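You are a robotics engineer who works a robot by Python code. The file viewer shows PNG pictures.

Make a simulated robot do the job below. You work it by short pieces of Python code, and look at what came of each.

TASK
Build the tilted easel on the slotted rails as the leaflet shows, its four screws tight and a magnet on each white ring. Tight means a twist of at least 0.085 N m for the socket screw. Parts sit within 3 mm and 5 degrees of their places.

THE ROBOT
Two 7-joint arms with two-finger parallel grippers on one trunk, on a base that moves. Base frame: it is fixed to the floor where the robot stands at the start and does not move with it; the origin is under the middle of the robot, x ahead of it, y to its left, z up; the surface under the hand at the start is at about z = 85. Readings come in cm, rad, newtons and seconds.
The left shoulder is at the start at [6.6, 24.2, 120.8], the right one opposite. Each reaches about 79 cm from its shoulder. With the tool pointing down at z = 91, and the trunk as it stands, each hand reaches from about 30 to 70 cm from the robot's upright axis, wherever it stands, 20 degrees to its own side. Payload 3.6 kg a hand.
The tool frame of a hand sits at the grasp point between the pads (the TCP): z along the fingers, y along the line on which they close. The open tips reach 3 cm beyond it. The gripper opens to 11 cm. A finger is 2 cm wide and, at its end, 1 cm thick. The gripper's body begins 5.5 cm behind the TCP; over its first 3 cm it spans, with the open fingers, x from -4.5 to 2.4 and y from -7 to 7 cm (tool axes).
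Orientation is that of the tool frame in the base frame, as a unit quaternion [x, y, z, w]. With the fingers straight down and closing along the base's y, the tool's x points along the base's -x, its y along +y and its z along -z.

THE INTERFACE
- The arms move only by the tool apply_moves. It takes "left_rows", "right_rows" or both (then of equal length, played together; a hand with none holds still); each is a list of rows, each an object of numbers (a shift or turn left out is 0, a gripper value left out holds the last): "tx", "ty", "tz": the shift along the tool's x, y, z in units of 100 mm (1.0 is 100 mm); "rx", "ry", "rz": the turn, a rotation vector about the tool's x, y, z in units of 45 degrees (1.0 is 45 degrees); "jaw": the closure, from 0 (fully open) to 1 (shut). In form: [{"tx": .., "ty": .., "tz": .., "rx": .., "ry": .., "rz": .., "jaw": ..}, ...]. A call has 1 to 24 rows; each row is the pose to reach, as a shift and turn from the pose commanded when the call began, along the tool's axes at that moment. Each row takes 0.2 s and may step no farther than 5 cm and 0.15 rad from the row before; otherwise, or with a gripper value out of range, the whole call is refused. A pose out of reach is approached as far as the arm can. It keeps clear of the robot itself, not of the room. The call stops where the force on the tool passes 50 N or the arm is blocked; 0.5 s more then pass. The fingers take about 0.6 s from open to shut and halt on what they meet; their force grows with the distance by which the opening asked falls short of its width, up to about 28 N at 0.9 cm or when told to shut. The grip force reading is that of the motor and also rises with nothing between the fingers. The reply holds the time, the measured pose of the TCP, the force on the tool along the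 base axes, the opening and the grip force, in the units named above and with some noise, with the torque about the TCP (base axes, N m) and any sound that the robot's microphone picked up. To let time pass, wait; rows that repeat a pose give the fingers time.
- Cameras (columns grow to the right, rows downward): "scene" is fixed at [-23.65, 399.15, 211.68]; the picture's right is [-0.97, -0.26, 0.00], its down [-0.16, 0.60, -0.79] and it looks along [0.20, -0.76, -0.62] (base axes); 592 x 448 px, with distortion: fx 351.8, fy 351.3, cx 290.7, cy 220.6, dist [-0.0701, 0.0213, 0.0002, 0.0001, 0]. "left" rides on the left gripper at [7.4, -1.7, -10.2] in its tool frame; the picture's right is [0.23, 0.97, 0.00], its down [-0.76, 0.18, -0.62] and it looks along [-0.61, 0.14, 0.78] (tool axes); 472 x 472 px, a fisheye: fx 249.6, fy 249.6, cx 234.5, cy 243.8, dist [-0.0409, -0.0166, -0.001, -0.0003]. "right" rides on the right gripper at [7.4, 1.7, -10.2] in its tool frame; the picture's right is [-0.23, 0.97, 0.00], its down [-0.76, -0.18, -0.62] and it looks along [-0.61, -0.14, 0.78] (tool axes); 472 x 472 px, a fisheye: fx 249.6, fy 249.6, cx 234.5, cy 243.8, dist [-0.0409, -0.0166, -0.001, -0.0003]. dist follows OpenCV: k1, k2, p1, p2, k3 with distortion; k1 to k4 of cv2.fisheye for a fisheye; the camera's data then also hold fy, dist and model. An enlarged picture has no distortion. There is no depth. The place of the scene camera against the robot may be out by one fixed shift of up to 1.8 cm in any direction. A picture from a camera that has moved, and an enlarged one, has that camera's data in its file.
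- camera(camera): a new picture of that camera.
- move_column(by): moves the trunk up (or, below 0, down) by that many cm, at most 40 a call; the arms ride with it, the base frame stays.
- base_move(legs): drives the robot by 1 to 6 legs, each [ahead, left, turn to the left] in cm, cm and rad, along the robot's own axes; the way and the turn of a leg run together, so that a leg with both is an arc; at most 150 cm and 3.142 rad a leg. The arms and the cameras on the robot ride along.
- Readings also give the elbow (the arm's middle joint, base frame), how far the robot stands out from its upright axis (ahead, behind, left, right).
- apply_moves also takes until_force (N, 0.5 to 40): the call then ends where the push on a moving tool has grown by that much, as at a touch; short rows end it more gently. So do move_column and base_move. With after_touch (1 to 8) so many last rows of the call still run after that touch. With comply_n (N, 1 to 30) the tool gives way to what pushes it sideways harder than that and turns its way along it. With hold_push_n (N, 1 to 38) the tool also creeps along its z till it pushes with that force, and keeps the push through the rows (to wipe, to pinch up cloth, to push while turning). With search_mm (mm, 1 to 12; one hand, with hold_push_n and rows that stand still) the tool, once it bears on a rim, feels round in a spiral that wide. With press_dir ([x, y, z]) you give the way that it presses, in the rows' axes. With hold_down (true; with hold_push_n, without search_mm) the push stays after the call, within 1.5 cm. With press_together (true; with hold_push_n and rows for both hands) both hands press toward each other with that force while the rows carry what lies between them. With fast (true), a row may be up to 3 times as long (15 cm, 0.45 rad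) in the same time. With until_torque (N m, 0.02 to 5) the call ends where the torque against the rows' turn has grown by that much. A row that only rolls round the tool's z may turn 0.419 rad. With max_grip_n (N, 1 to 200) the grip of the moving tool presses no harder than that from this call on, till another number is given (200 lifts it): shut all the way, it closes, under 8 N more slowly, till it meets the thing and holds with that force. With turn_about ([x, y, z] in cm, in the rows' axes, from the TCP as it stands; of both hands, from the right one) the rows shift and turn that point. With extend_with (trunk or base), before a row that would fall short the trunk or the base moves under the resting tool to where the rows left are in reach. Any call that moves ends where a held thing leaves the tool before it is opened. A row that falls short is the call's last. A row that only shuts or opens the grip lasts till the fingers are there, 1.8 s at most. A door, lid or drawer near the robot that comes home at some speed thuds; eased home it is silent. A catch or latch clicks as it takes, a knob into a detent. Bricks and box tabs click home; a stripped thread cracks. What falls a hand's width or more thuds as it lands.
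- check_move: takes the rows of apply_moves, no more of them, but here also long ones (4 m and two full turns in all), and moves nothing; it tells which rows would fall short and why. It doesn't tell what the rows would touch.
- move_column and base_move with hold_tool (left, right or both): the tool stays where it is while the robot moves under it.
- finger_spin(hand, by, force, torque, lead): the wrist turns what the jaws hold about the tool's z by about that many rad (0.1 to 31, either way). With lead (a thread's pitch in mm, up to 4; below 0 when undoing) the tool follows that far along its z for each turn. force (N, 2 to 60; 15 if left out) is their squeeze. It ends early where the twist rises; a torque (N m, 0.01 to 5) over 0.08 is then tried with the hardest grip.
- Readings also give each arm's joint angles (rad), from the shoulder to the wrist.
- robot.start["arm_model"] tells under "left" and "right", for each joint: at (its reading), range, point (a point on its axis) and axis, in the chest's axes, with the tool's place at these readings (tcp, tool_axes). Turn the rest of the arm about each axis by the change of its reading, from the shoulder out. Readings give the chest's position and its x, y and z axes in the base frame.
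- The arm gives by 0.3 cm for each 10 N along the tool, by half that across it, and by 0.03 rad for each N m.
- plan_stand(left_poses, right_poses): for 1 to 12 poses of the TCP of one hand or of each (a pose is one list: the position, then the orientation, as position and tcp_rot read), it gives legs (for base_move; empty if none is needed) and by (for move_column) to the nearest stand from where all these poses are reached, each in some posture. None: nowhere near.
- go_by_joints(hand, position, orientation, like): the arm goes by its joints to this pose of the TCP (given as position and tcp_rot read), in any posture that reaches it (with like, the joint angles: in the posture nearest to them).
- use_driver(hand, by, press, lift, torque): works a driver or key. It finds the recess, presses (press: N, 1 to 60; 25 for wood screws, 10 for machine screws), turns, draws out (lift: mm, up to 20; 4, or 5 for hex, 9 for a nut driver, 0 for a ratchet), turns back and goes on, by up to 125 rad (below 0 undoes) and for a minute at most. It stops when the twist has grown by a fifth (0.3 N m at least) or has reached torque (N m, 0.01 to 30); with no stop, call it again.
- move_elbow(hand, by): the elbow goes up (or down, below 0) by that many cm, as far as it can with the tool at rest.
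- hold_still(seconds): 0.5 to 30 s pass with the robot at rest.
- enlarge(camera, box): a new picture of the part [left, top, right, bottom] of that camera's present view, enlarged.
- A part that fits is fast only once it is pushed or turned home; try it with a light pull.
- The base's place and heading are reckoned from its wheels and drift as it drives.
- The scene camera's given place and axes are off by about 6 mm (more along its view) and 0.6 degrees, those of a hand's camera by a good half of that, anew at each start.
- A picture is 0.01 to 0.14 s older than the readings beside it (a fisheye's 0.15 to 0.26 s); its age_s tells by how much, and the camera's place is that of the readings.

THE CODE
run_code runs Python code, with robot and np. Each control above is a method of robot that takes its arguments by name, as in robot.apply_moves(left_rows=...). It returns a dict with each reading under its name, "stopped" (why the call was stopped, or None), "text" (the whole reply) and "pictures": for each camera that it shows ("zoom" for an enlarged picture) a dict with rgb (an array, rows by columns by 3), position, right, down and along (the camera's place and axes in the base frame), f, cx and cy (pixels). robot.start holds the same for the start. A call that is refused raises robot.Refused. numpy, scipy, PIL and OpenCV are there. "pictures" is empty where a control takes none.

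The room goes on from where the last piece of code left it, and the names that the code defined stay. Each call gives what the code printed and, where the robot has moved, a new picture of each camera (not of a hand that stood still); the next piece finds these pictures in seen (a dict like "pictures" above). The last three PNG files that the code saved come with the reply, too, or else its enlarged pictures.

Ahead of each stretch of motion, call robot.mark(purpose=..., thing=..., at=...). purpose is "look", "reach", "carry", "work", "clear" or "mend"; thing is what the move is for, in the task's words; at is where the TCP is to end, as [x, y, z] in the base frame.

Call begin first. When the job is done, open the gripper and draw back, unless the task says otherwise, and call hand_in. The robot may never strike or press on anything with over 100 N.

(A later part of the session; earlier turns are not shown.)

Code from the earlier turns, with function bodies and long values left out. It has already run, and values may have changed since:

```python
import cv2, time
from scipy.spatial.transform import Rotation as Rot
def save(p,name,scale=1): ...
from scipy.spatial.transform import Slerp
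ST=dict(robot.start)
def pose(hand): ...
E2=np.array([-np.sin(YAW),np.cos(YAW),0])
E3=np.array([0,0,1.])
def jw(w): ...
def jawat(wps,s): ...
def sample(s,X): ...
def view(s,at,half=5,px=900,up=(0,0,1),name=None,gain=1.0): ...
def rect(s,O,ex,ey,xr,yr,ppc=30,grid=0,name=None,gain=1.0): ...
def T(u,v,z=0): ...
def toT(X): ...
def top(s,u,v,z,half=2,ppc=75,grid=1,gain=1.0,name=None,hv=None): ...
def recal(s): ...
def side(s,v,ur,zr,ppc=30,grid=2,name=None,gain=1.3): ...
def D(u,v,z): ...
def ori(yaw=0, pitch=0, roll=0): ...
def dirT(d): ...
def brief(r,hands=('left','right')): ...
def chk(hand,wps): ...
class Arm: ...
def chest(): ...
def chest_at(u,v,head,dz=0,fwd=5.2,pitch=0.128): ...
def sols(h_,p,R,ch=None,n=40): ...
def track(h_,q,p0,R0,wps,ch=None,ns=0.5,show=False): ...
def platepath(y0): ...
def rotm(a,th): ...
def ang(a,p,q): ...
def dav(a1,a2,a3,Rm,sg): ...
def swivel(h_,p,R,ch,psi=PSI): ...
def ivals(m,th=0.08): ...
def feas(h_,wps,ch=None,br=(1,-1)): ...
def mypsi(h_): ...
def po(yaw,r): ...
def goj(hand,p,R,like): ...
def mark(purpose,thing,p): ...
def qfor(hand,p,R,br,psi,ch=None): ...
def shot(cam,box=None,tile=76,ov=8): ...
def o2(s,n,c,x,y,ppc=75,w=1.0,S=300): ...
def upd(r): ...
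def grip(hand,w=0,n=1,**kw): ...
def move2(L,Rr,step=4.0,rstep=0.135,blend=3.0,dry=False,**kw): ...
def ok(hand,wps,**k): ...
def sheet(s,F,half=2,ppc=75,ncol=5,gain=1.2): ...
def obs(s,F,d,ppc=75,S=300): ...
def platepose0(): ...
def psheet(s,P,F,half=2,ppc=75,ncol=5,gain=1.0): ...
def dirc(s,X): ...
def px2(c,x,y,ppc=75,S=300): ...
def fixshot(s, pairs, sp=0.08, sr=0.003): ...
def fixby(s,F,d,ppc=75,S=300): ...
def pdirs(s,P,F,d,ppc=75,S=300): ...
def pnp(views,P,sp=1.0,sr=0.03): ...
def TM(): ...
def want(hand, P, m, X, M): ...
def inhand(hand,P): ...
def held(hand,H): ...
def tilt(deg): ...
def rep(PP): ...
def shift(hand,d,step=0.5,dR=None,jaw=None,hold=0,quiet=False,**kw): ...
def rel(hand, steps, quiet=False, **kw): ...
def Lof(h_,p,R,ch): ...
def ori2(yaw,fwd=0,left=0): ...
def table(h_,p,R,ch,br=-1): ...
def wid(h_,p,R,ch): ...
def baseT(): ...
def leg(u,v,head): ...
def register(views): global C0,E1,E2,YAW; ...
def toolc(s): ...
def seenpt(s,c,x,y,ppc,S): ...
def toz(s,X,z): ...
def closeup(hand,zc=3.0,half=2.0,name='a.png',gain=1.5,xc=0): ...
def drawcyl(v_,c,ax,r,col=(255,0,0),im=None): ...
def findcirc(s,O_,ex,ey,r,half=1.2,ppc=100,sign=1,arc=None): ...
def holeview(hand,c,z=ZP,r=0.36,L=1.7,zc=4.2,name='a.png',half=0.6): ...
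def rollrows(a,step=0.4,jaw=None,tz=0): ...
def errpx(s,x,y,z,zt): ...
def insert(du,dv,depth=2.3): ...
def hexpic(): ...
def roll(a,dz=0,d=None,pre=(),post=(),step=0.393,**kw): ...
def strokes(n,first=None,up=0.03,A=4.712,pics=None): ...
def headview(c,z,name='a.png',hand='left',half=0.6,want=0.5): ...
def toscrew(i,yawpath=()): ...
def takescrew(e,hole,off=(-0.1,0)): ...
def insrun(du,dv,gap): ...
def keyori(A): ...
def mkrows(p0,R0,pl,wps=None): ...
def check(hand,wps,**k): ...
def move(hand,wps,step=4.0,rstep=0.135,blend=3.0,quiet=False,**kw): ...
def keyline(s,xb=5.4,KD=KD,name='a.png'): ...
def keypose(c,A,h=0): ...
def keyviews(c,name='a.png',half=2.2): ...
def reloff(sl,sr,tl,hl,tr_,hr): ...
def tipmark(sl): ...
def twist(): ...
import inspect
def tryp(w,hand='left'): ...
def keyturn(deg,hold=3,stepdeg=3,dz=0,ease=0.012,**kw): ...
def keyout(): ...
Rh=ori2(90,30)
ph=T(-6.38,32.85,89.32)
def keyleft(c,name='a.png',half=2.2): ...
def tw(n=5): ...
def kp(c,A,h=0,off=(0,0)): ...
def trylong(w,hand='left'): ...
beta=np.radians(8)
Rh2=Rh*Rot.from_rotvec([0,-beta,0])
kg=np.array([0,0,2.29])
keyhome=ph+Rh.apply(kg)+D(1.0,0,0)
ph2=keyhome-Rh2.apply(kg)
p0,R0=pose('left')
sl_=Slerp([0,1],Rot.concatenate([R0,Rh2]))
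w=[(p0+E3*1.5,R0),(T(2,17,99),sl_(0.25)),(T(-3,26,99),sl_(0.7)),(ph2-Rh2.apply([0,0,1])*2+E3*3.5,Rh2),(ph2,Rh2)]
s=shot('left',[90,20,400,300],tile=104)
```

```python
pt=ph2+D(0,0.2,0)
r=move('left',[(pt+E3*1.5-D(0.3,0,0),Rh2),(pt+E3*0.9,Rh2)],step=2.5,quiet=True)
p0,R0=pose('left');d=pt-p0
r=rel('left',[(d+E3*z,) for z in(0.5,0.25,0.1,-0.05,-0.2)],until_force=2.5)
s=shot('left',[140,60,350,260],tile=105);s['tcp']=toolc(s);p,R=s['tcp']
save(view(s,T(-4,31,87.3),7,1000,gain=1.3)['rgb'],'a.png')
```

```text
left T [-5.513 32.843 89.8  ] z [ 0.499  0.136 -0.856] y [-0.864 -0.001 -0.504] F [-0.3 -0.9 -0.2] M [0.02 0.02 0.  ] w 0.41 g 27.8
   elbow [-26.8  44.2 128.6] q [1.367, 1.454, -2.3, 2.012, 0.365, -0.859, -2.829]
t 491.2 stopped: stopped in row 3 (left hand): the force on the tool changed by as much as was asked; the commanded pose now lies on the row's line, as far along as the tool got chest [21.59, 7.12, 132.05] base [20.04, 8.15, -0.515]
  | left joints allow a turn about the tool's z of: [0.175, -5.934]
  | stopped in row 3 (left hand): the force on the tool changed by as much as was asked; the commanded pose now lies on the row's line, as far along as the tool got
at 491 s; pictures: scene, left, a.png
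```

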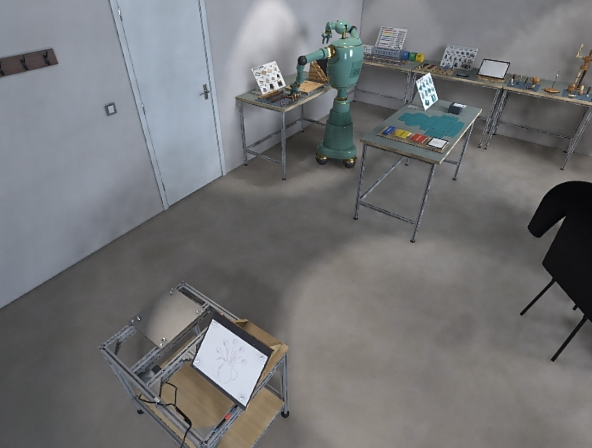

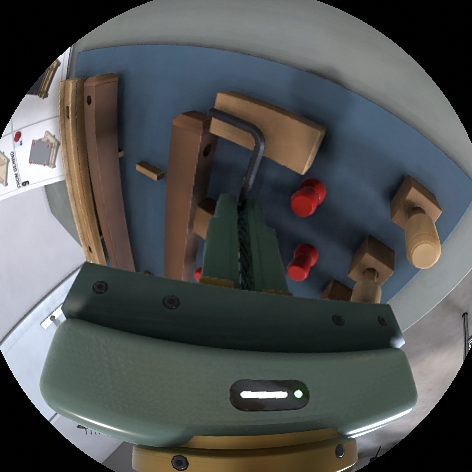

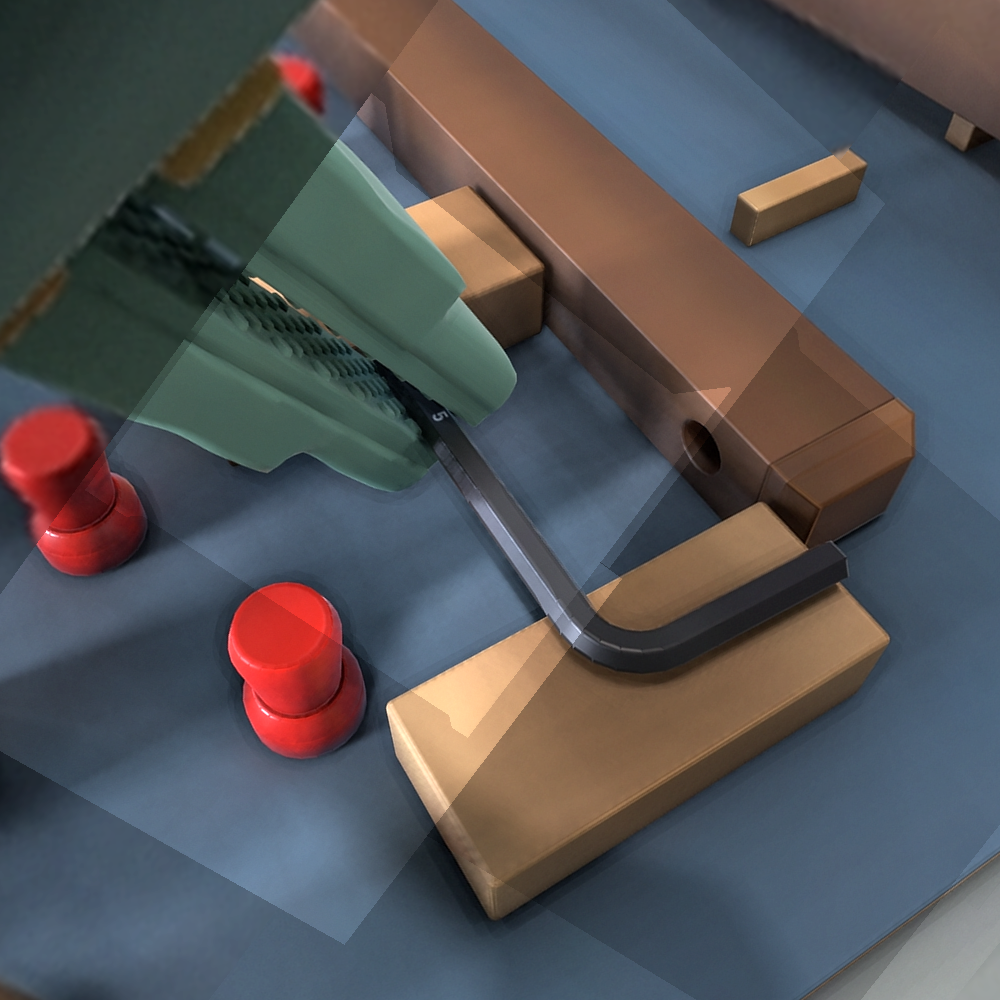

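```python
r=rel('left',[(-E3*z,) for z in(0.12,0.24,0.36)],until_force=4)
p0,R0=pose('left');zt=R0.apply([0,0,1]);mark('clear','hex key',p0-zt*3+E3*5)
grip('left',1.5)
move('left',[(p0-zt*2.5,R0),(p0-zt*3+E3*5,R0)])
s=shot('left',[140,60,350,260],tile=105);s['tcp']=toolc(s)
top(s,-5,32,87.3,9,55,grid=1,gain=1.3,name='a.png')
```

```text
left T [-5.414 32.838 89.7  ] z [ 0.5    0.14  -0.855] y [-0.863  0.001 -0.505] F [-0.9  1.   1.7] M [0.08 0.01 0.02] w 0.41 g 28.8
   elbow [-26.6  43.9 128.6] q [1.363, 1.45, -2.299, 2.009, 0.363, -0.86, -2.826]
t 492.4 stopped: stopped in row 3 (left hand): the force on the tool changed by as much as was asked; the commanded pose now lies on the row's line, as far along as the tool got chest [21.58, 7.11, 132.05] base [20.04, 8.15, -0.515]
  | left joints allow a turn about the tool's z of: [0.175, -5.934]
  | stopped in row 3 (left hand): the force on the tool changed by as much as was asked; the commanded pose now lies on the row's line, as far along as the tool got
left T [-5.39  32.719 89.73 ] z [ 0.498  0.139 -0.856] y [-0.864 -0.002 -0.504] F [ 0.6  0.1 -0.5] M [-0.01 -0.    0.  ] w 1.54 g 0.1
   elbow [-26.6  43.9 128.6] q [1.361, 1.449, -2.299, 2.011, 0.361, -0.864, -2.82]
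t 493.1 stopped: None chest [21.6, 7.12, 132.05] base [20.04, 8.15, -0.515]
  | left joints allow a turn about the tool's z of: [0.175, -5.934]
left T [-6.963 32.551 97.52 ] z [ 0.499  0.141 -0.855] y [-0.863 -0.004 -0.505] F [-0.2  0.9  0.6] M [-0.01  0.01  0.  ] w 1.54 g 0.0
   elbow [-31.6  45.5 132.7] q [0.935, 1.642, -1.724, 2.211, 0.559, -0.951, -3.03]
t 494.7 stopped: None chest [21.53, 7.29, 133.58] base [20.04, 8.15, -0.515]
  | left joints allow a turn about the tool's z of: [0.0, -6.109]
at 495 s; pictures: scene, left, a.png
```

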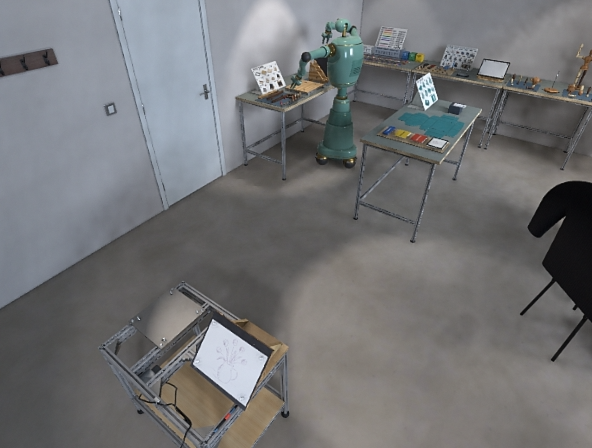

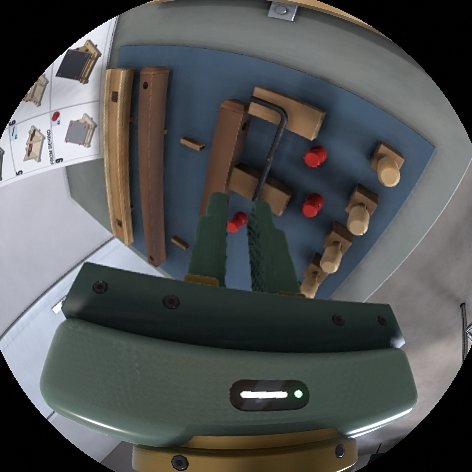

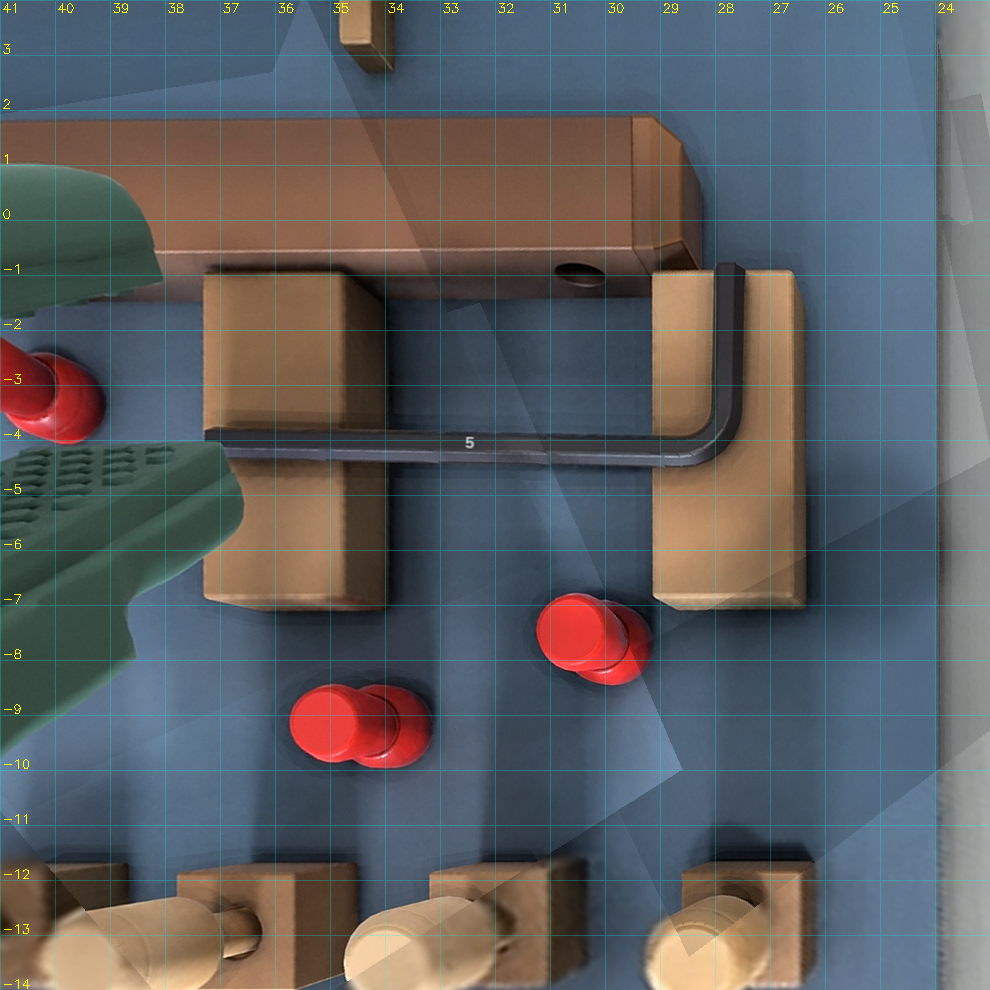

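```python
for hd,vs in(('left',(-30.5,11.5)),('right',(-38.55,-11.5))):
  for yaw in(0,180):
    for f in(20,35,45):
        print(hd,yaw,f);R=ori2(yaw,f)
        feas(hd,[(T(6.0,vs[0],100),R),(T(6.0,vs[0],106),R),(T(3,vs[1],107),R),(T(3,vs[1],102.5),R)],br=(-1,))
brief(None)
```

```text
left 0 20
[  6. -30. 100.] L60  -1:[]
[  6. -30. 106.] L58  -1:[]
[  3.  11. 107.] L34  -1:[(-20, -20), (25, 120)][ 1.5 -2.4  1.7]
[  3.  11. 102.] L36  -1:[(-20, 120)][ 1.2 -2.4  1.4]
left 0 35
[  6. -30. 100.] L58  -1:[]
[  6. -30. 106.] L56  -1:[]
[  3.  11. 107.] L31  -1:[(-20, 120)][ 0.6 -2.2  0.7]
[  3.  11. 102.] L33  -1:[(-20, 120)][ 0.6 -2.   0.7]
left 0 45
[  6. -30. 100.] L57  -1:[]
[  6. -30. 106.] L55  -1:[]
[  3.  11. 107.] L29  -1:[(-20, 120)][ 0.5 -1.9  0.5]
[  3.  11. 102.] L32  -1:[(-20, 120)][ 0.4 -1.6  0.5]
left 180 20
[  6. -30. 100.] L60  -1:[]
[  6. -30. 106.] L58  -1:[]
[  3.  11. 107.] L34  -1:[(-20, -20), (25, 120)][ 1.5 -2.4 -1.4]
[  3.  11. 102.] L36  -1:[(-20, 120)][ 1.2 -2.4 -1.7]
left 180 35
[  6. -30. 100.] L58  -1:[]
[  6. -30. 106.] L56  -1:[]
[  3.  11. 107.] L31  -1:[(-20, 120)][ 0.6 -2.2 -2.4]
[  3.  11. 102.] L33  -1:[(-20, 120)][ 0.6 -2.  -2.5]
left 180 45
[  6. -30. 100.] L57  -1:[]
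[  6. -30. 106.] L55  -1:[]
[  3.  11. 107.] L29  -1:[(-20, 120)][ 0.5 -1.9 -2.6]
[  3.  11. 102.] L32  -1:[(-20, 120)][ 0.4 -1.6 -2.6]
right 0 20
[  6. -39. 100.] L46  -1:[(-25, 130)][ 1.2 -1.8  1. ]
[  6. -39. 106.] L45  -1:[(-20, 130)][ 1.4 -2.   1.2]
[  3. -12. 107.] L47  -1:[(10, 155)][ 1.5 -1.7  1.9]
[  3. -12. 102.] L48  -1:[(5, 150)][ 1.4 -1.7  1.8]
right 0 35
[  6. -39. 100.] L43  -1:[(-20, 130)][ 0.8 -1.6  0.8]
[  6. -39. 106.] L41  -1:[(-20, 130)][ 0.9 -1.9  0.9]
[  3. -12. 107.] L43  -1:[(5, 155)][ 1.2 -1.8  2. ]
[  3. -12. 102.] L45  -1:[(0, 145)][ 1.  -1.7  2. ]
right 0 45
[  6. -39. 100.] L42  -1:[(-20, 130)][ 0.6 -1.4  0.6]
[  6. -39. 106.] L39  -1:[(-20, 125)][ 0.7 -1.7  0.6]
[  3. -12. 107.] L42  -1:[(0, 150)][ 0.9 -1.9  2.1]
[  3. -12. 102.] L43  -1:[(-5, 145)][ 0.8 -1.8  2. ]
right 180 20
[  6. -39. 100.] L46  -1:[(-25, 130)][ 1.3 -1.7 -2.1]
[  6. -39. 106.] L45  -1:[(-20, 130)][ 1.4 -2.  -2. ]
[  3. -12. 107.] L47  -1:[(10, 155)][ 1.5 -1.7 -1.3]
[  3. -12. 102.] L48  -1:[(5, 150)][ 1.4 -1.7 -1.3]
right 180 35
[  6. -39. 100.] L43  -1:[(-10, 130)][ 0.9 -1.5 -2.2]
[  6. -39. 106.] L41  -1:[(-20, 130)][ 0.9 -1.9 -2.3]
[  3. -12. 107.] L43  -1:[(5, 155)][ 1.2 -1.8 -1.1]
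[  3. -12. 102.] L45  -1:[(0, 145)][ 1.  -1.7 -1.2]
right 180 45
[  6. -39. 100.] L42  -1:[(0, 130)][ 0.7 -1.3 -2.2]
[  6. -39. 106.] L39  -1:[(-10, 125)][ 0.8 -1.6 -2.4]
[  3. -12. 107.] L42  -1:[(0, 150)][ 0.9 -1.9 -1.1]
[  3. -12. 102.] L43  -1:[(-5, 145)][ 0.8 -1.8 -1.2]
left T [-6.963 32.551 97.52 ] z [ 0.499  0.141 -0.855] y [-0.863 -0.004 -0.505] F [-0.2  0.9  0.6] M [-0.01  0.01  0.  ] w 1.54 g 0.0
   elbow [-31.6  45.5 132.7] q [0.935, 1.642, -1.724, 2.211, 0.559, -0.951, -3.03]
right T [ -1.638 -38.254 131.06 ] z [ 0.367 -0.212 -0.906] y [-0.5   -0.866  0.   ] F [-0.6  0.2 -0.4] M [-0.03 -0.    0.  ] w 4.0 g 0.0
   elbow [-25.4 -57.2 142.5] q [2.012, 0.822, -1.56, 1.969, 2.227, -2.124, -0.927]
at 495 s; pictures: none, as the robot has not moved
```

```python
def chA(u,v,hd,z): return chest_at(u,v,hd,z-120.94,fwd=2.0,pitch=0.058)
Rc=ori2(180,35)
JOB={'cL':[('left',T(6,-30.5,100),Rc),('left',T(3,11.5,103),Rc),('right',T(6,-38.5,100),Rc),('right',T(3,-11.5,103),Rc)],
 'cR':[('right',T(6,-30.5,100),Rc),('right',T(3,11.5,103),Rc),('right',T(3,11.5,108),Rc),('right',T(6,-38.5,100),Rc)],
 'barB':[('left',T(11,54,89),ori2(-90,0,-40)),('left',T(0,43,95),ori2(-90,0,-40)),('left',T(0,18,95),ori2(-90,0,-40))],
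 'pegR':[('left',T(0,-13.6,99),ori2(180,25,18)),('left',T(7,-13.6,107),ori2(180,35,18))],
 'ledge':[('left',T(19.5,42,90),ori2(-90,0,0)),('left',T(-12.6,0,94),ori2(-90,0,0))],
 'board':[('right',T(3,-47.5,111),ori2(180,20)),('right',T(3,-47.5,118),ori2(180,20))]}
print(dirT(ori2(-90,0,-40).apply([0,0,1])),dirT(ori2(180,25,18).apply([0,0,1])))
for u,v,hd,z in[(-43.7,-8.9,-9,132),(-43.7,-8.9,-20,132),(-43.7,-8.9,-30,132),(-43.7,-8.9,10,132),(-43.7,-8.9,20,132),(-43.7,0,0,132),(-43.7,8,0,132),(-43.7,8,-10,132),(-43.7,0,10,132),(-43.7,15,0,125),(-43.7,15,-15,125),(-43.7,25,0,125)]:
    ch=chA(u,v,hd,z);print((u,v,hd,z),' | '.join(k+' '+' '.join('%d/%.0f'%wid(h_,p,R,ch) for h_,p,R in J) for k,J in JOB.items()))
```

```text
[ 0.    -0.643 -0.766] [ 0.402  0.309 -0.862]
(-43.7, -8.9, -9, 132) cL 0/57 120/31 130/42 150/44 | cR 130/42 0/59 0/58 130/42 | barB 0/76 100/59 120/45 | pegR 120/47 145/48 | ledge 0/66 100/33 | board 105/43 90/43
(-43.7, -8.9, -20, 132) cL 125/53 110/27 135/47 115/48 | cR 135/46 0/62 0/61 135/47 | barB 0/74 85/58 110/43 | pegR 80/43 85/44 | ledge 0/63 95/30 | board 130/47 110/47
(-43.7, -8.9, -30, 132) cL 140/50 0/24 140/51 50/51 | cR 140/50 0/64 0/63 140/51 | barB 0/74 80/58 85/41 | pegR 65/40 55/40 | ledge 0/62 0/27 | board 140/51 140/51
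(-43.7, -8.9, 10, 132) cL 0/63 130/39 115/35 135/37 | cR 120/35 70/53 70/52 115/35 | barB 0/80 0/63 110/51 | pegR 0/53 0/55 | ledge 0/73 120/40 | board 65/36 40/36
(-43.7, -8.9, 20, 132) cL 0/65 140/43 105/32 130/33 | cR 110/31 135/50 135/49 105/32 | barB 0/83 0/67 105/55 | pegR 0/56 0/58 | ledge 0/76 140/43 | board 45/33 30/33
(-43.7, 0, 0, 132) cL 0/67 135/37 120/41 135/37 | cR 120/39 105/50 105/49 120/41 | barB 0/72 100/55 120/46 | pegR 0/57 0/58 | ledge 0/66 125/41 | board 90/43 70/43
(-43.7, 8, 0, 132) cL 0/74 140/40 105/44 125/35 | cR 120/41 150/44 150/43 105/44 | barB 0/67 110/51 125/46 | pegR 0/63 0/64 | ledge 0/64 130/46 | board 100/48 80/48
(-43.7, 8, -10, 132) cL 0/71 135/36 110/48 135/39 | cR 125/45 115/48 120/46 110/48 | barB 0/65 105/48 125/42 | pegR 0/60 0/61 | ledge 0/61 140/43 | board 115/51 115/51
(-43.7, 0, 10, 132) cL 0/69 140/41 110/38 125/33 | cR 115/36 145/46 145/45 110/38 | barB 0/75 95/58 115/50 | pegR 0/59 0/61 | ledge 0/70 135/44 | board 65/40 45/41
(-43.7, 15, 0, 125) cL 0/78 155/43 95/46 115/33 | cR 105/42 150/39 115/38 95/46 | barB 0/61 105/46 125/44 | pegR 0/68 0/69 | ledge 0/61 65/49 | board 85/53 80/54
(-43.7, 15, -15, 125) cL 0/74 110/37 90/51 135/39 | cR 125/47 145/44 145/44 90/51 | barB 95/57 90/41 125/38 | pegR 0/63 0/64 | ledge 135/56 110/44 | board 45/57 70/58
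(-43.7, 25, 0, 125) cL 0/87 85/50 5/53 105/35 | cR 85/48 135/34 105/34 5/53 | barB 100/58 120/43 130/47 | pegR 0/76 0/78 | ledge 0/62 0/57 | board 0/61 0/61
at 495 s; pictures: none, as the robot has not moved
```

```python
RA0=ori2(-90,0,-40);RA1=Rot.from_rotvec(-E2*np.pi/2)*RA0;print(dirT(RA1.apply([0,0,1])),dirT(RA1.apply([0,1,0])),dirT(RA1.apply([1,0,0])))
JOB['barA']=[('left',T(0.8,54,89),RA0),('left',T(5,45,101.3),RA1),('left',T(5,20,101.3),RA1)]
JOB['barA2']=[('left',T(0.8,54,89),ori2(90,0,-40)),('left',T(5,45,101.3),Rot.from_rotvec(-E2*np.pi/2)*ori2(90,0,-40)),('left',T(5,20,101.3),Rot.from_rotvec(-E2*np.pi/2)*ori2(90,0,-40))]
JOB['pegR2']=[('right',T(-12.8,27.5,92),ori2(180,25,18)),('right',T(-12.8,32,92),ori2(180,25,18)),('right',T(0,-13.6,99),ori2(180,25,18)),('right',T(7,-13.6,107),ori2(180,25,18))]
for u,v,hd,z in[(-43.7,15,-15,133),(-43.7,15,-15,120),(-43.7,15,-10,133),(-43.7,15,-10,120),(-43.7,20,-10,133),(-43.7,20,-10,120),(-43.7,20,-5,133),(-43.7,20,-5,120),(-43.7,20,10,128),(-43.7,20,20,128),(-43.7,30,0,128)]:
    ch=chA(u,v,hd,z);print((u,v,hd,z),' | '.join(k+' '+' '.join('%d/%.0f'%wid(h_,p,R,ch) for h_,p,R in J) for k,J in JOB.items() if k not in('cL','pegR')))
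```

```text
[ 0.766 -0.643  0.   ] [-0.  0.  1.] [ 0.643  0.766 -0.   ]
(-43.7, 15, -15, 133) cR 115/49 140/46 140/45 0/53 | barB 0/61 115/45 125/42 | ledge 140/58 135/47 | board 0/57 30/57 | barA 110/54 85/44 120/40 | barA2 110/54 110/44 125/40 | pegR2 90/47 10/50 130/44 130/48
(-43.7, 15, -15, 120) cR 125/47 145/44 135/44 110/51 | barB 90/56 75/39 120/36 | ledge 130/54 105/43 | board 70/58 60/59 | barA 80/48 70/36 120/31 | barA2 80/48 80/36 100/31 | pegR2 80/42 0/45 125/40 130/47
(-43.7, 15, -10, 133) cR 110/48 145/44 155/43 55/52 | barB 0/62 120/46 125/43 | ledge 140/60 120/49 | board 0/56 75/56 | barA 110/55 90/45 125/41 | barA2 110/55 115/45 125/41 | pegR2 100/46 65/49 125/42 130/46
(-43.7, 15, -10, 120) cR 115/45 150/42 125/42 115/49 | barB 95/57 85/41 125/38 | ledge 135/56 95/45 | board 85/56 85/58 | barA 85/49 80/37 120/33 | barA2 85/49 90/37 100/33 | pegR2 105/41 40/44 115/38 115/45
(-43.7, 20, -10, 133) cR 90/50 140/42 150/41 10/55 | barB 105/60 120/44 130/45 | ledge 140/60 65/53 | board 15/59 0/59 | barA 115/52 85/43 125/42 | barA2 115/52 115/43 110/42 | pegR2 120/43 105/46 125/43 125/47
(-43.7, 20, -10, 120) cR 115/47 155/40 120/40 45/52 | barB 100/55 90/39 130/39 | ledge 135/56 80/49 | board 0/60 0/61 | barA 95/46 100/35 125/34 | barA2 95/46 105/35 105/34 | pegR2 135/37 105/40 110/40 120/46
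(-43.7, 20, -5, 133) cR 95/48 140/40 145/39 5/53 | barB 0/61 120/46 125/46 | ledge 0/62 0/54 | board 5/58 0/58 | barA 110/53 85/44 125/44 | barA2 110/53 115/44 115/44 | pegR2 125/42 110/45 120/41 120/45
(-43.7, 20, -5, 120) cR 110/45 135/38 110/38 65/50 | barB 95/56 100/41 130/41 | ledge 135/58 0/51 | board 0/58 0/60 | barA 95/47 105/36 125/36 | barA2 95/47 110/36 110/36 | pegR2 140/36 125/39 100/38 105/44
(-43.7, 20, 10, 128) cR 85/43 130/33 95/32 0/48 | barB 0/64 115/49 125/50 | ledge 0/66 0/56 | board 0/55 55/55 | barA 105/55 95/45 130/45 | barA2 105/55 115/45 120/45 | pegR2 135/35 135/38 95/35 90/39
(-43.7, 20, 20, 128) cR 70/41 125/29 75/27 0/47 | barB 0/68 110/53 110/53 | ledge 0/70 0/59 | board 0/54 50/55 | barA 95/59 95/49 130/48 | barA2 95/59 110/49 125/48 | pegR2 130/32 135/36 85/33 70/36
(-43.7, 30, 0, 128) cR 0/52 125/34 130/33 120/58 | barB 100/58 125/44 130/50 | ledge 0/63 0/62 | board 0/64 0/65 | barA 115/49 120/40 130/46 | barA2 115/49 125/40 110/46 | pegR2 125/32 135/34 105/43 105/47
at 495 s; pictures: none, as the robot has not moved
```

```python
Rc=ori2(180,35);gc=lambda v:T(5.5,v,99.3);zc=Rc.apply([0,0,1])
RO=ori2(-90,10,-30)
p0,R0=pose('left')
WL=[(T(-6,29,104),ori2(45,25,-5),3),(T(-3,23,112),ori2(-25,20,-20),4),(T(0,17,118),RO,5)]
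WR=[(gc(-30.5)-zc*7+E3*10,Rc,4)]
feas('left',WL,br=(-1,));tryp(WL);tryp(WR,'right')
ch=chA(-43.7,16.5,-10,123);feas('left',[(T(0,42.5,108),RO)],ch,br=(-1,));feas('right',[(gc(-38.55),Rc),(gc(-38.55)+E3*6,Rc),(T(2.5,11.5,102),Rc),(T(2.5,11.5,106),Rc),(T(2.5,-11.5,102),Rc)],ch,br=(-1,))
```

```text
[ -6.  29. 104.] L30  -1:[(0, 90)][ 1.5 -2.6  1.6]
[ -3.  23. 112.] L32  -1:[(25, 85)][ 2.1 -2.5  0.9]
[ -0.  17. 118.] L36  -1:[(30, 95)][ 2.4 -2.4  0. ]
24 left hand would fall short: row 15, 16, 17, 18, 19, 20, 21, 22, 23, 24 (row 15: joint 7 at its end (1 is at the shoulder); short by 0.6 cm and 0.07 rad; another posture of the arm reaches the last pose; with extend_with the robot looks for a place from which t ('AT', array([ -3.049,  23.098, 111.844]), array([ 0.327, -0.34 , -0.882]))
6 every row is in reach 
[  0.  42. 108.] L35  -1:[(30, 90)][ 2.4 -2.4  0. ]
[  5. -39.  99.] L50  -1:[(-60, -35), (20, 115)][ 0.3 -2.   2.6]
[  5. -39. 105.] L49  -1:[(-60, -45), (-5, 115)][ 1.6 -1.6 -2.7]
[  3.  12. 102.] L41  -1:[(5, 160)][ 1.4 -1.9 -1.1]
[  3.  12. 106.] L41  -1:[(10, 165)][ 1.5 -1.8 -1.1]
[  3. -11. 102.] L36  -1:[(-15, 125)][ 1.1 -2.4 -2.1]
at 495 s; pictures: scene
```

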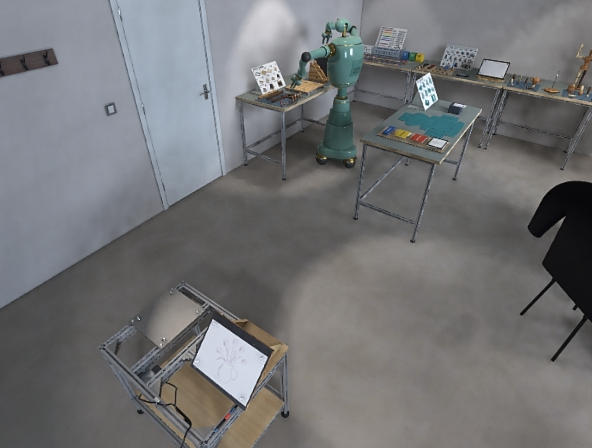

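```python
WL=[(T(-6,29,104),ori2(135,25,-5),3),(T(-3,23,112),ori2(205,20,-20),4),(T(0,17,118),RO,5)]
tryp(WL);move2(WL,WR,dry=True)
```

```text
24 every row is in reach 
26 every row is in reach
at 495 s; pictures: scene
```

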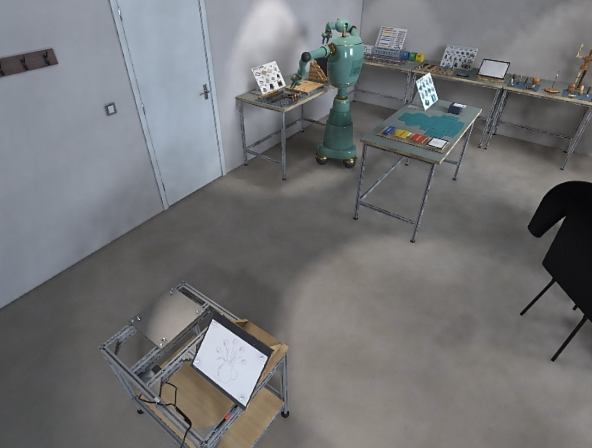

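```python
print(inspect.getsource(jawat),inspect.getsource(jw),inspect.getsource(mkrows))
WL=[(p,R,jw(w_)) for p,R,w_ in WL];WR=[(p,R,jw(w_)) for p,R,w_ in WR]
mark('reach','first cheek',gc(-30.5))
move2(WL,WR)
dz=123-ST['chest position'][2];print(dz)
print(toT(pose('right')[0])+[0,0,dz],toT(pose('left')[0])+[0,0,dz])
```

```text
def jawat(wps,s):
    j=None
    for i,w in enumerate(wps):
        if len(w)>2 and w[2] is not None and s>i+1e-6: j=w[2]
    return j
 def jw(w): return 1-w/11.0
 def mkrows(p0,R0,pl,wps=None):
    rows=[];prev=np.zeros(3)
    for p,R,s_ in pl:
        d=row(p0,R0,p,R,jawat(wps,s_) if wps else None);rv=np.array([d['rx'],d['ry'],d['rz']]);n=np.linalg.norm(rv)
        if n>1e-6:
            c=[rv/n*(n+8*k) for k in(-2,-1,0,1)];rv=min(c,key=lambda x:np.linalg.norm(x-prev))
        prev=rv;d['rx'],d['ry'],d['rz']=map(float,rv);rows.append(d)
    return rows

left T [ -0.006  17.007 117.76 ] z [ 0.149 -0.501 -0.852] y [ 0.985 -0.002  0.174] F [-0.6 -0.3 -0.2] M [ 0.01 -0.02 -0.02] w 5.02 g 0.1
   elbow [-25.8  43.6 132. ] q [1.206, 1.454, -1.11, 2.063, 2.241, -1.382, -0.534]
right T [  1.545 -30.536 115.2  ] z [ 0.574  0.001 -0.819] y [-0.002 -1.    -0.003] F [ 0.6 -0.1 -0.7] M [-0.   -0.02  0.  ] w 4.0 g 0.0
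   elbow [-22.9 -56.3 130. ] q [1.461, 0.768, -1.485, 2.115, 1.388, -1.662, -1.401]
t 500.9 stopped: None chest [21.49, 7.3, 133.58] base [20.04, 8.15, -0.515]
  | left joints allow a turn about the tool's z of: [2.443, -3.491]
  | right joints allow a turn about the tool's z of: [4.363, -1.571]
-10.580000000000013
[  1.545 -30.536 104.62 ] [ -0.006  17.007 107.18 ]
at 501 s; pictures: scene, right, left
```

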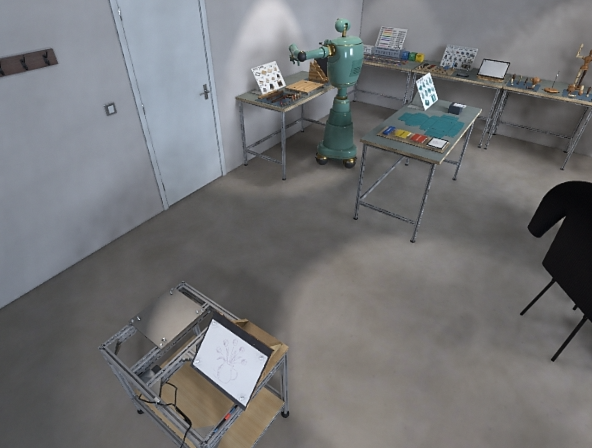

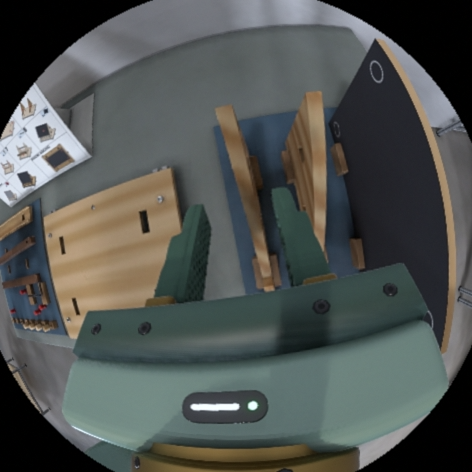

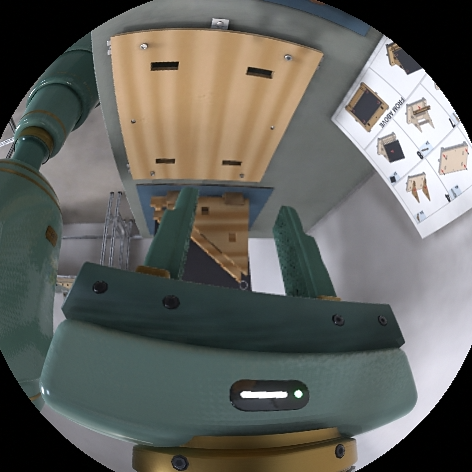

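```python
r=upd(robot.move_column(by=-10.3));brief(r)
s=shot('right',[170,60,340,300],tile=120);s['tcp']=toolc(s);print(toT(s['tcp'][0]))
def slopeview(s,v,name='a.png',c=(5.5,101.33),half=(12,4),ppc=50,gain=1.2):
    # picture of the 45-degree slope plane; rows run down the slope, columns toward -v
    e=D(0.7071,0,0.7071);O=T(c[0],v,c[1]);a=np.arange(int(2*half[0]*ppc));b=np.arange(int(2*half[1]*ppc))
    P=O+(half[0]-a/ppc)[:,None,None]*e+(half[1]-b/ppc)[None,:,None]*E2
    im=np.clip(sample(s,P.reshape(-1,3)).reshape(len(a),len(b),3)*gain,0,255).astype(np.uint8).copy()
    for k in np.arange(-half[1],half[1]+.1,1): cv2.line(im,(int((half[1]-k)*ppc),0),(int((half[1]-k)*ppc),len(a)),(0,255,255) if k else (255,0,0),1)
    save(np.rot90(im).copy(),name)
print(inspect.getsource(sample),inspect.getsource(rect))
```

```text
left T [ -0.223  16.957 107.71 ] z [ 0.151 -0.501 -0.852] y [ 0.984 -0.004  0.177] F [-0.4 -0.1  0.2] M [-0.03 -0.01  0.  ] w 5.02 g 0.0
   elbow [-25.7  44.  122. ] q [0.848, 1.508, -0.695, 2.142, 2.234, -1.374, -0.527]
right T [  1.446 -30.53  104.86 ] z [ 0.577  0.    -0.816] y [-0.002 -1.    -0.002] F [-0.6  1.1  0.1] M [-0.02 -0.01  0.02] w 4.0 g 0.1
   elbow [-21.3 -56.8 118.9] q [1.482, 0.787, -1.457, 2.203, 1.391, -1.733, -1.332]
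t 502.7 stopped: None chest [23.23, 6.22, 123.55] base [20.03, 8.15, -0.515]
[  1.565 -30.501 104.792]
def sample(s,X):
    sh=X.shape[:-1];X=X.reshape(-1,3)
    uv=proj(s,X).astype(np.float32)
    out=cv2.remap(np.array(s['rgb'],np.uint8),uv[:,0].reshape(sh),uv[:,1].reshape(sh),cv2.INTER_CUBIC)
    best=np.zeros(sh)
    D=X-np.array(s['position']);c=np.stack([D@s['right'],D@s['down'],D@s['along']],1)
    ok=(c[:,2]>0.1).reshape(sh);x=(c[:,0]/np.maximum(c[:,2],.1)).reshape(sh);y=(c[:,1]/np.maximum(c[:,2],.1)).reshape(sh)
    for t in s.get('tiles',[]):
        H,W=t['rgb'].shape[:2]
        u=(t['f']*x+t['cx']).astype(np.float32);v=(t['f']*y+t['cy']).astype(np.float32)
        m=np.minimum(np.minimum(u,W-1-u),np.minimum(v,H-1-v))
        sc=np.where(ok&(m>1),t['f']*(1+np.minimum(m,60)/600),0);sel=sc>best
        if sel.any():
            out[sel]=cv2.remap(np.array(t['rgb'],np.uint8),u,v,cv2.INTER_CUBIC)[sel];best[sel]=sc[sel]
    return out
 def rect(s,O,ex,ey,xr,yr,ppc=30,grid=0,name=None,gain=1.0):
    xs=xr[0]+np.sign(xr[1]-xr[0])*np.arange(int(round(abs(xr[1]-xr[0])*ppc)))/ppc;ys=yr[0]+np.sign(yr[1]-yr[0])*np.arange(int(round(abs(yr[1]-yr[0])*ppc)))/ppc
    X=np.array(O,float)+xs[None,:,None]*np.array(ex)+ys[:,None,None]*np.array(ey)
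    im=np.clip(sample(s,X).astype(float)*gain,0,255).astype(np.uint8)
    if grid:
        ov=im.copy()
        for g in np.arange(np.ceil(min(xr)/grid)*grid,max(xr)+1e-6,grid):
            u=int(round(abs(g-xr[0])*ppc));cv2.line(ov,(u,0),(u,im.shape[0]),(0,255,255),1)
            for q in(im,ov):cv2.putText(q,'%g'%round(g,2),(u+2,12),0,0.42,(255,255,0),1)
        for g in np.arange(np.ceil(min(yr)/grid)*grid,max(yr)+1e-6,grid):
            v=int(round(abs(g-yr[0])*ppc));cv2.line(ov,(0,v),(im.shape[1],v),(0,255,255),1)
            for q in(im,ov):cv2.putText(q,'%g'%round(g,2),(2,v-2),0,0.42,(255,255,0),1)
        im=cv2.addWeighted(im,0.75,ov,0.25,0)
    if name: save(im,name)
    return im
at 503 s; pictures: scene, right, left, 1372_zoom.png, 1373_zoom.png, 1374_zoom.png
```

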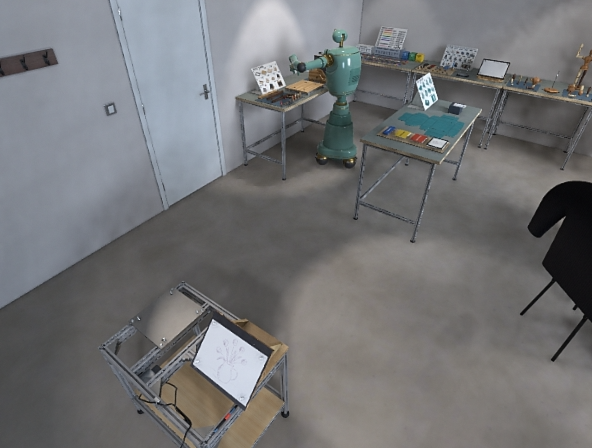

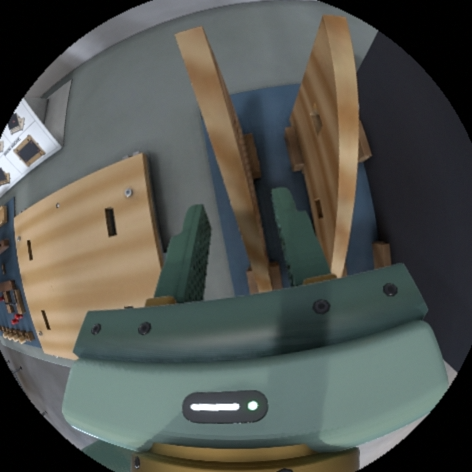

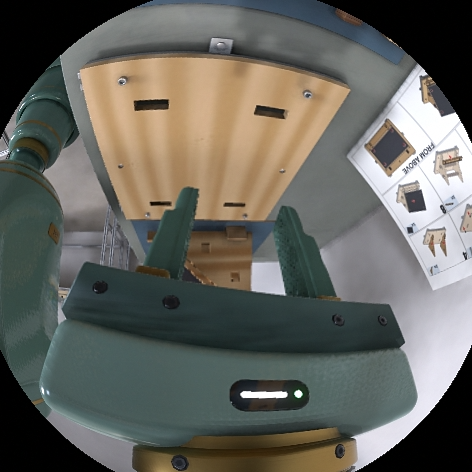

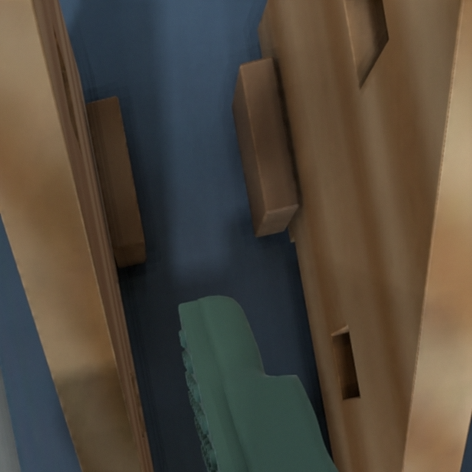

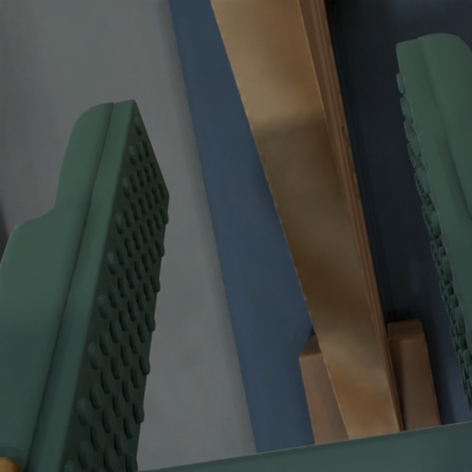

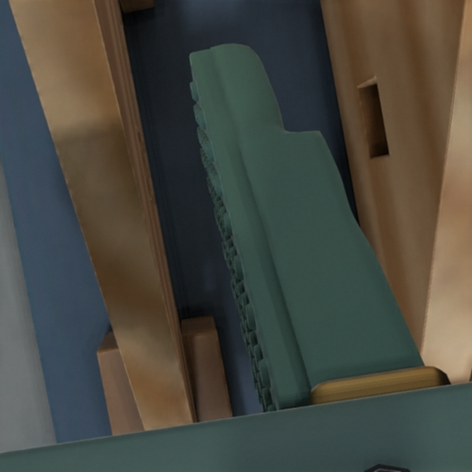

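```python
s=shot('right',[150,10,360,300],tile=100);s['tcp']=toolc(s);print(toT(s['tcp'][0]),toT(s['position']))
ES=D(0.70711,0,0.70711)
im=rect(s,T(5.5,0,101.33),E2,ES,(-27.5,-41.5),(12.5,-14),ppc=50,grid=1,name='a.png',gain=1.2)
```

```text
[  1.565 -30.501 104.792] [  1.941 -32.046 117.631]
at 503 s; pictures: a.png
```

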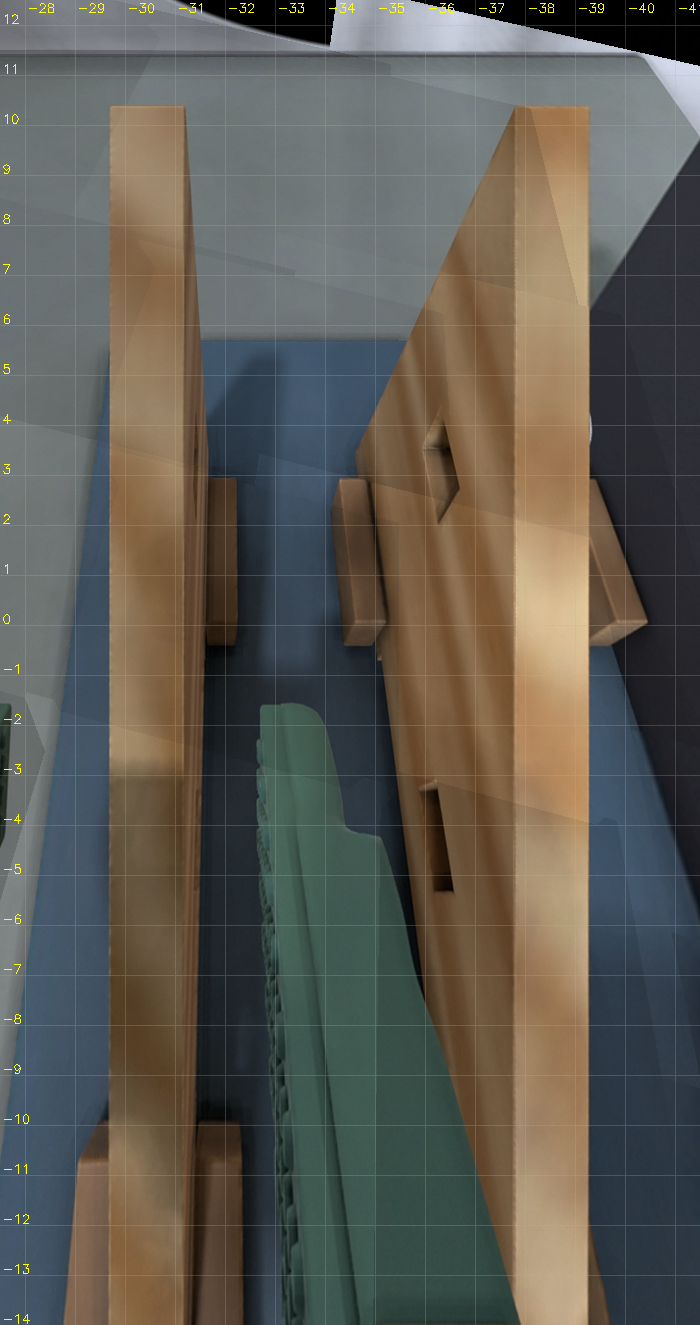

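```python
p0,R0=pose('right');pt=p0+(gc(-30.44)-s['tcp'][0])
move('right',[(pt,Rc,jw(3.2))],step=2.5,quiet=True)
grip('right',0)
s=shot('right',[150,10,360,300],tile=100);s['tcp']=toolc(s);print(toT(s['tcp'][0]),toT(s['position']))
im=rect(s,T(5.5,0,101.33),E2,ES,(-27.5,-41.5),(12.5,-8),ppc=50,grid=1,name='a.png',gain=1.2)
sL=shot('left',[120,180,300,300],tile=60);side(sL,-29.7,(-14,18),(84,110),30,1,'b.png')
```

```text
right T [  5.503 -30.288  99.74 ] z [ 0.578 -0.001 -0.816] y [ 0.006 -1.     0.005] F [-0.6 -0.1  0. ] M [-0.05 -0.02 -0.01] w 1.47 g 27.8
   elbow [-20.1 -55.4 116. ] q [1.372, 0.717, -1.478, 2.004, 1.211, -1.573, -1.478]
t 504.6 stopped: None chest [23.31, 6.52, 123.62] base [20.04, 8.15, -0.515]
  | right joints allow a turn about the tool's z of: [5.411, -1.571]
  | the right forearm leant on something, up to 40 N
  | hardest press of base, trunk or arm so far: 39 N
[  5.643 -30.365  99.771] [  6.04  -31.827 112.619]
at 505 s; hardest press of base, trunk or arm so far: 39 N; pictures: scene, right, a.png, b.png
```

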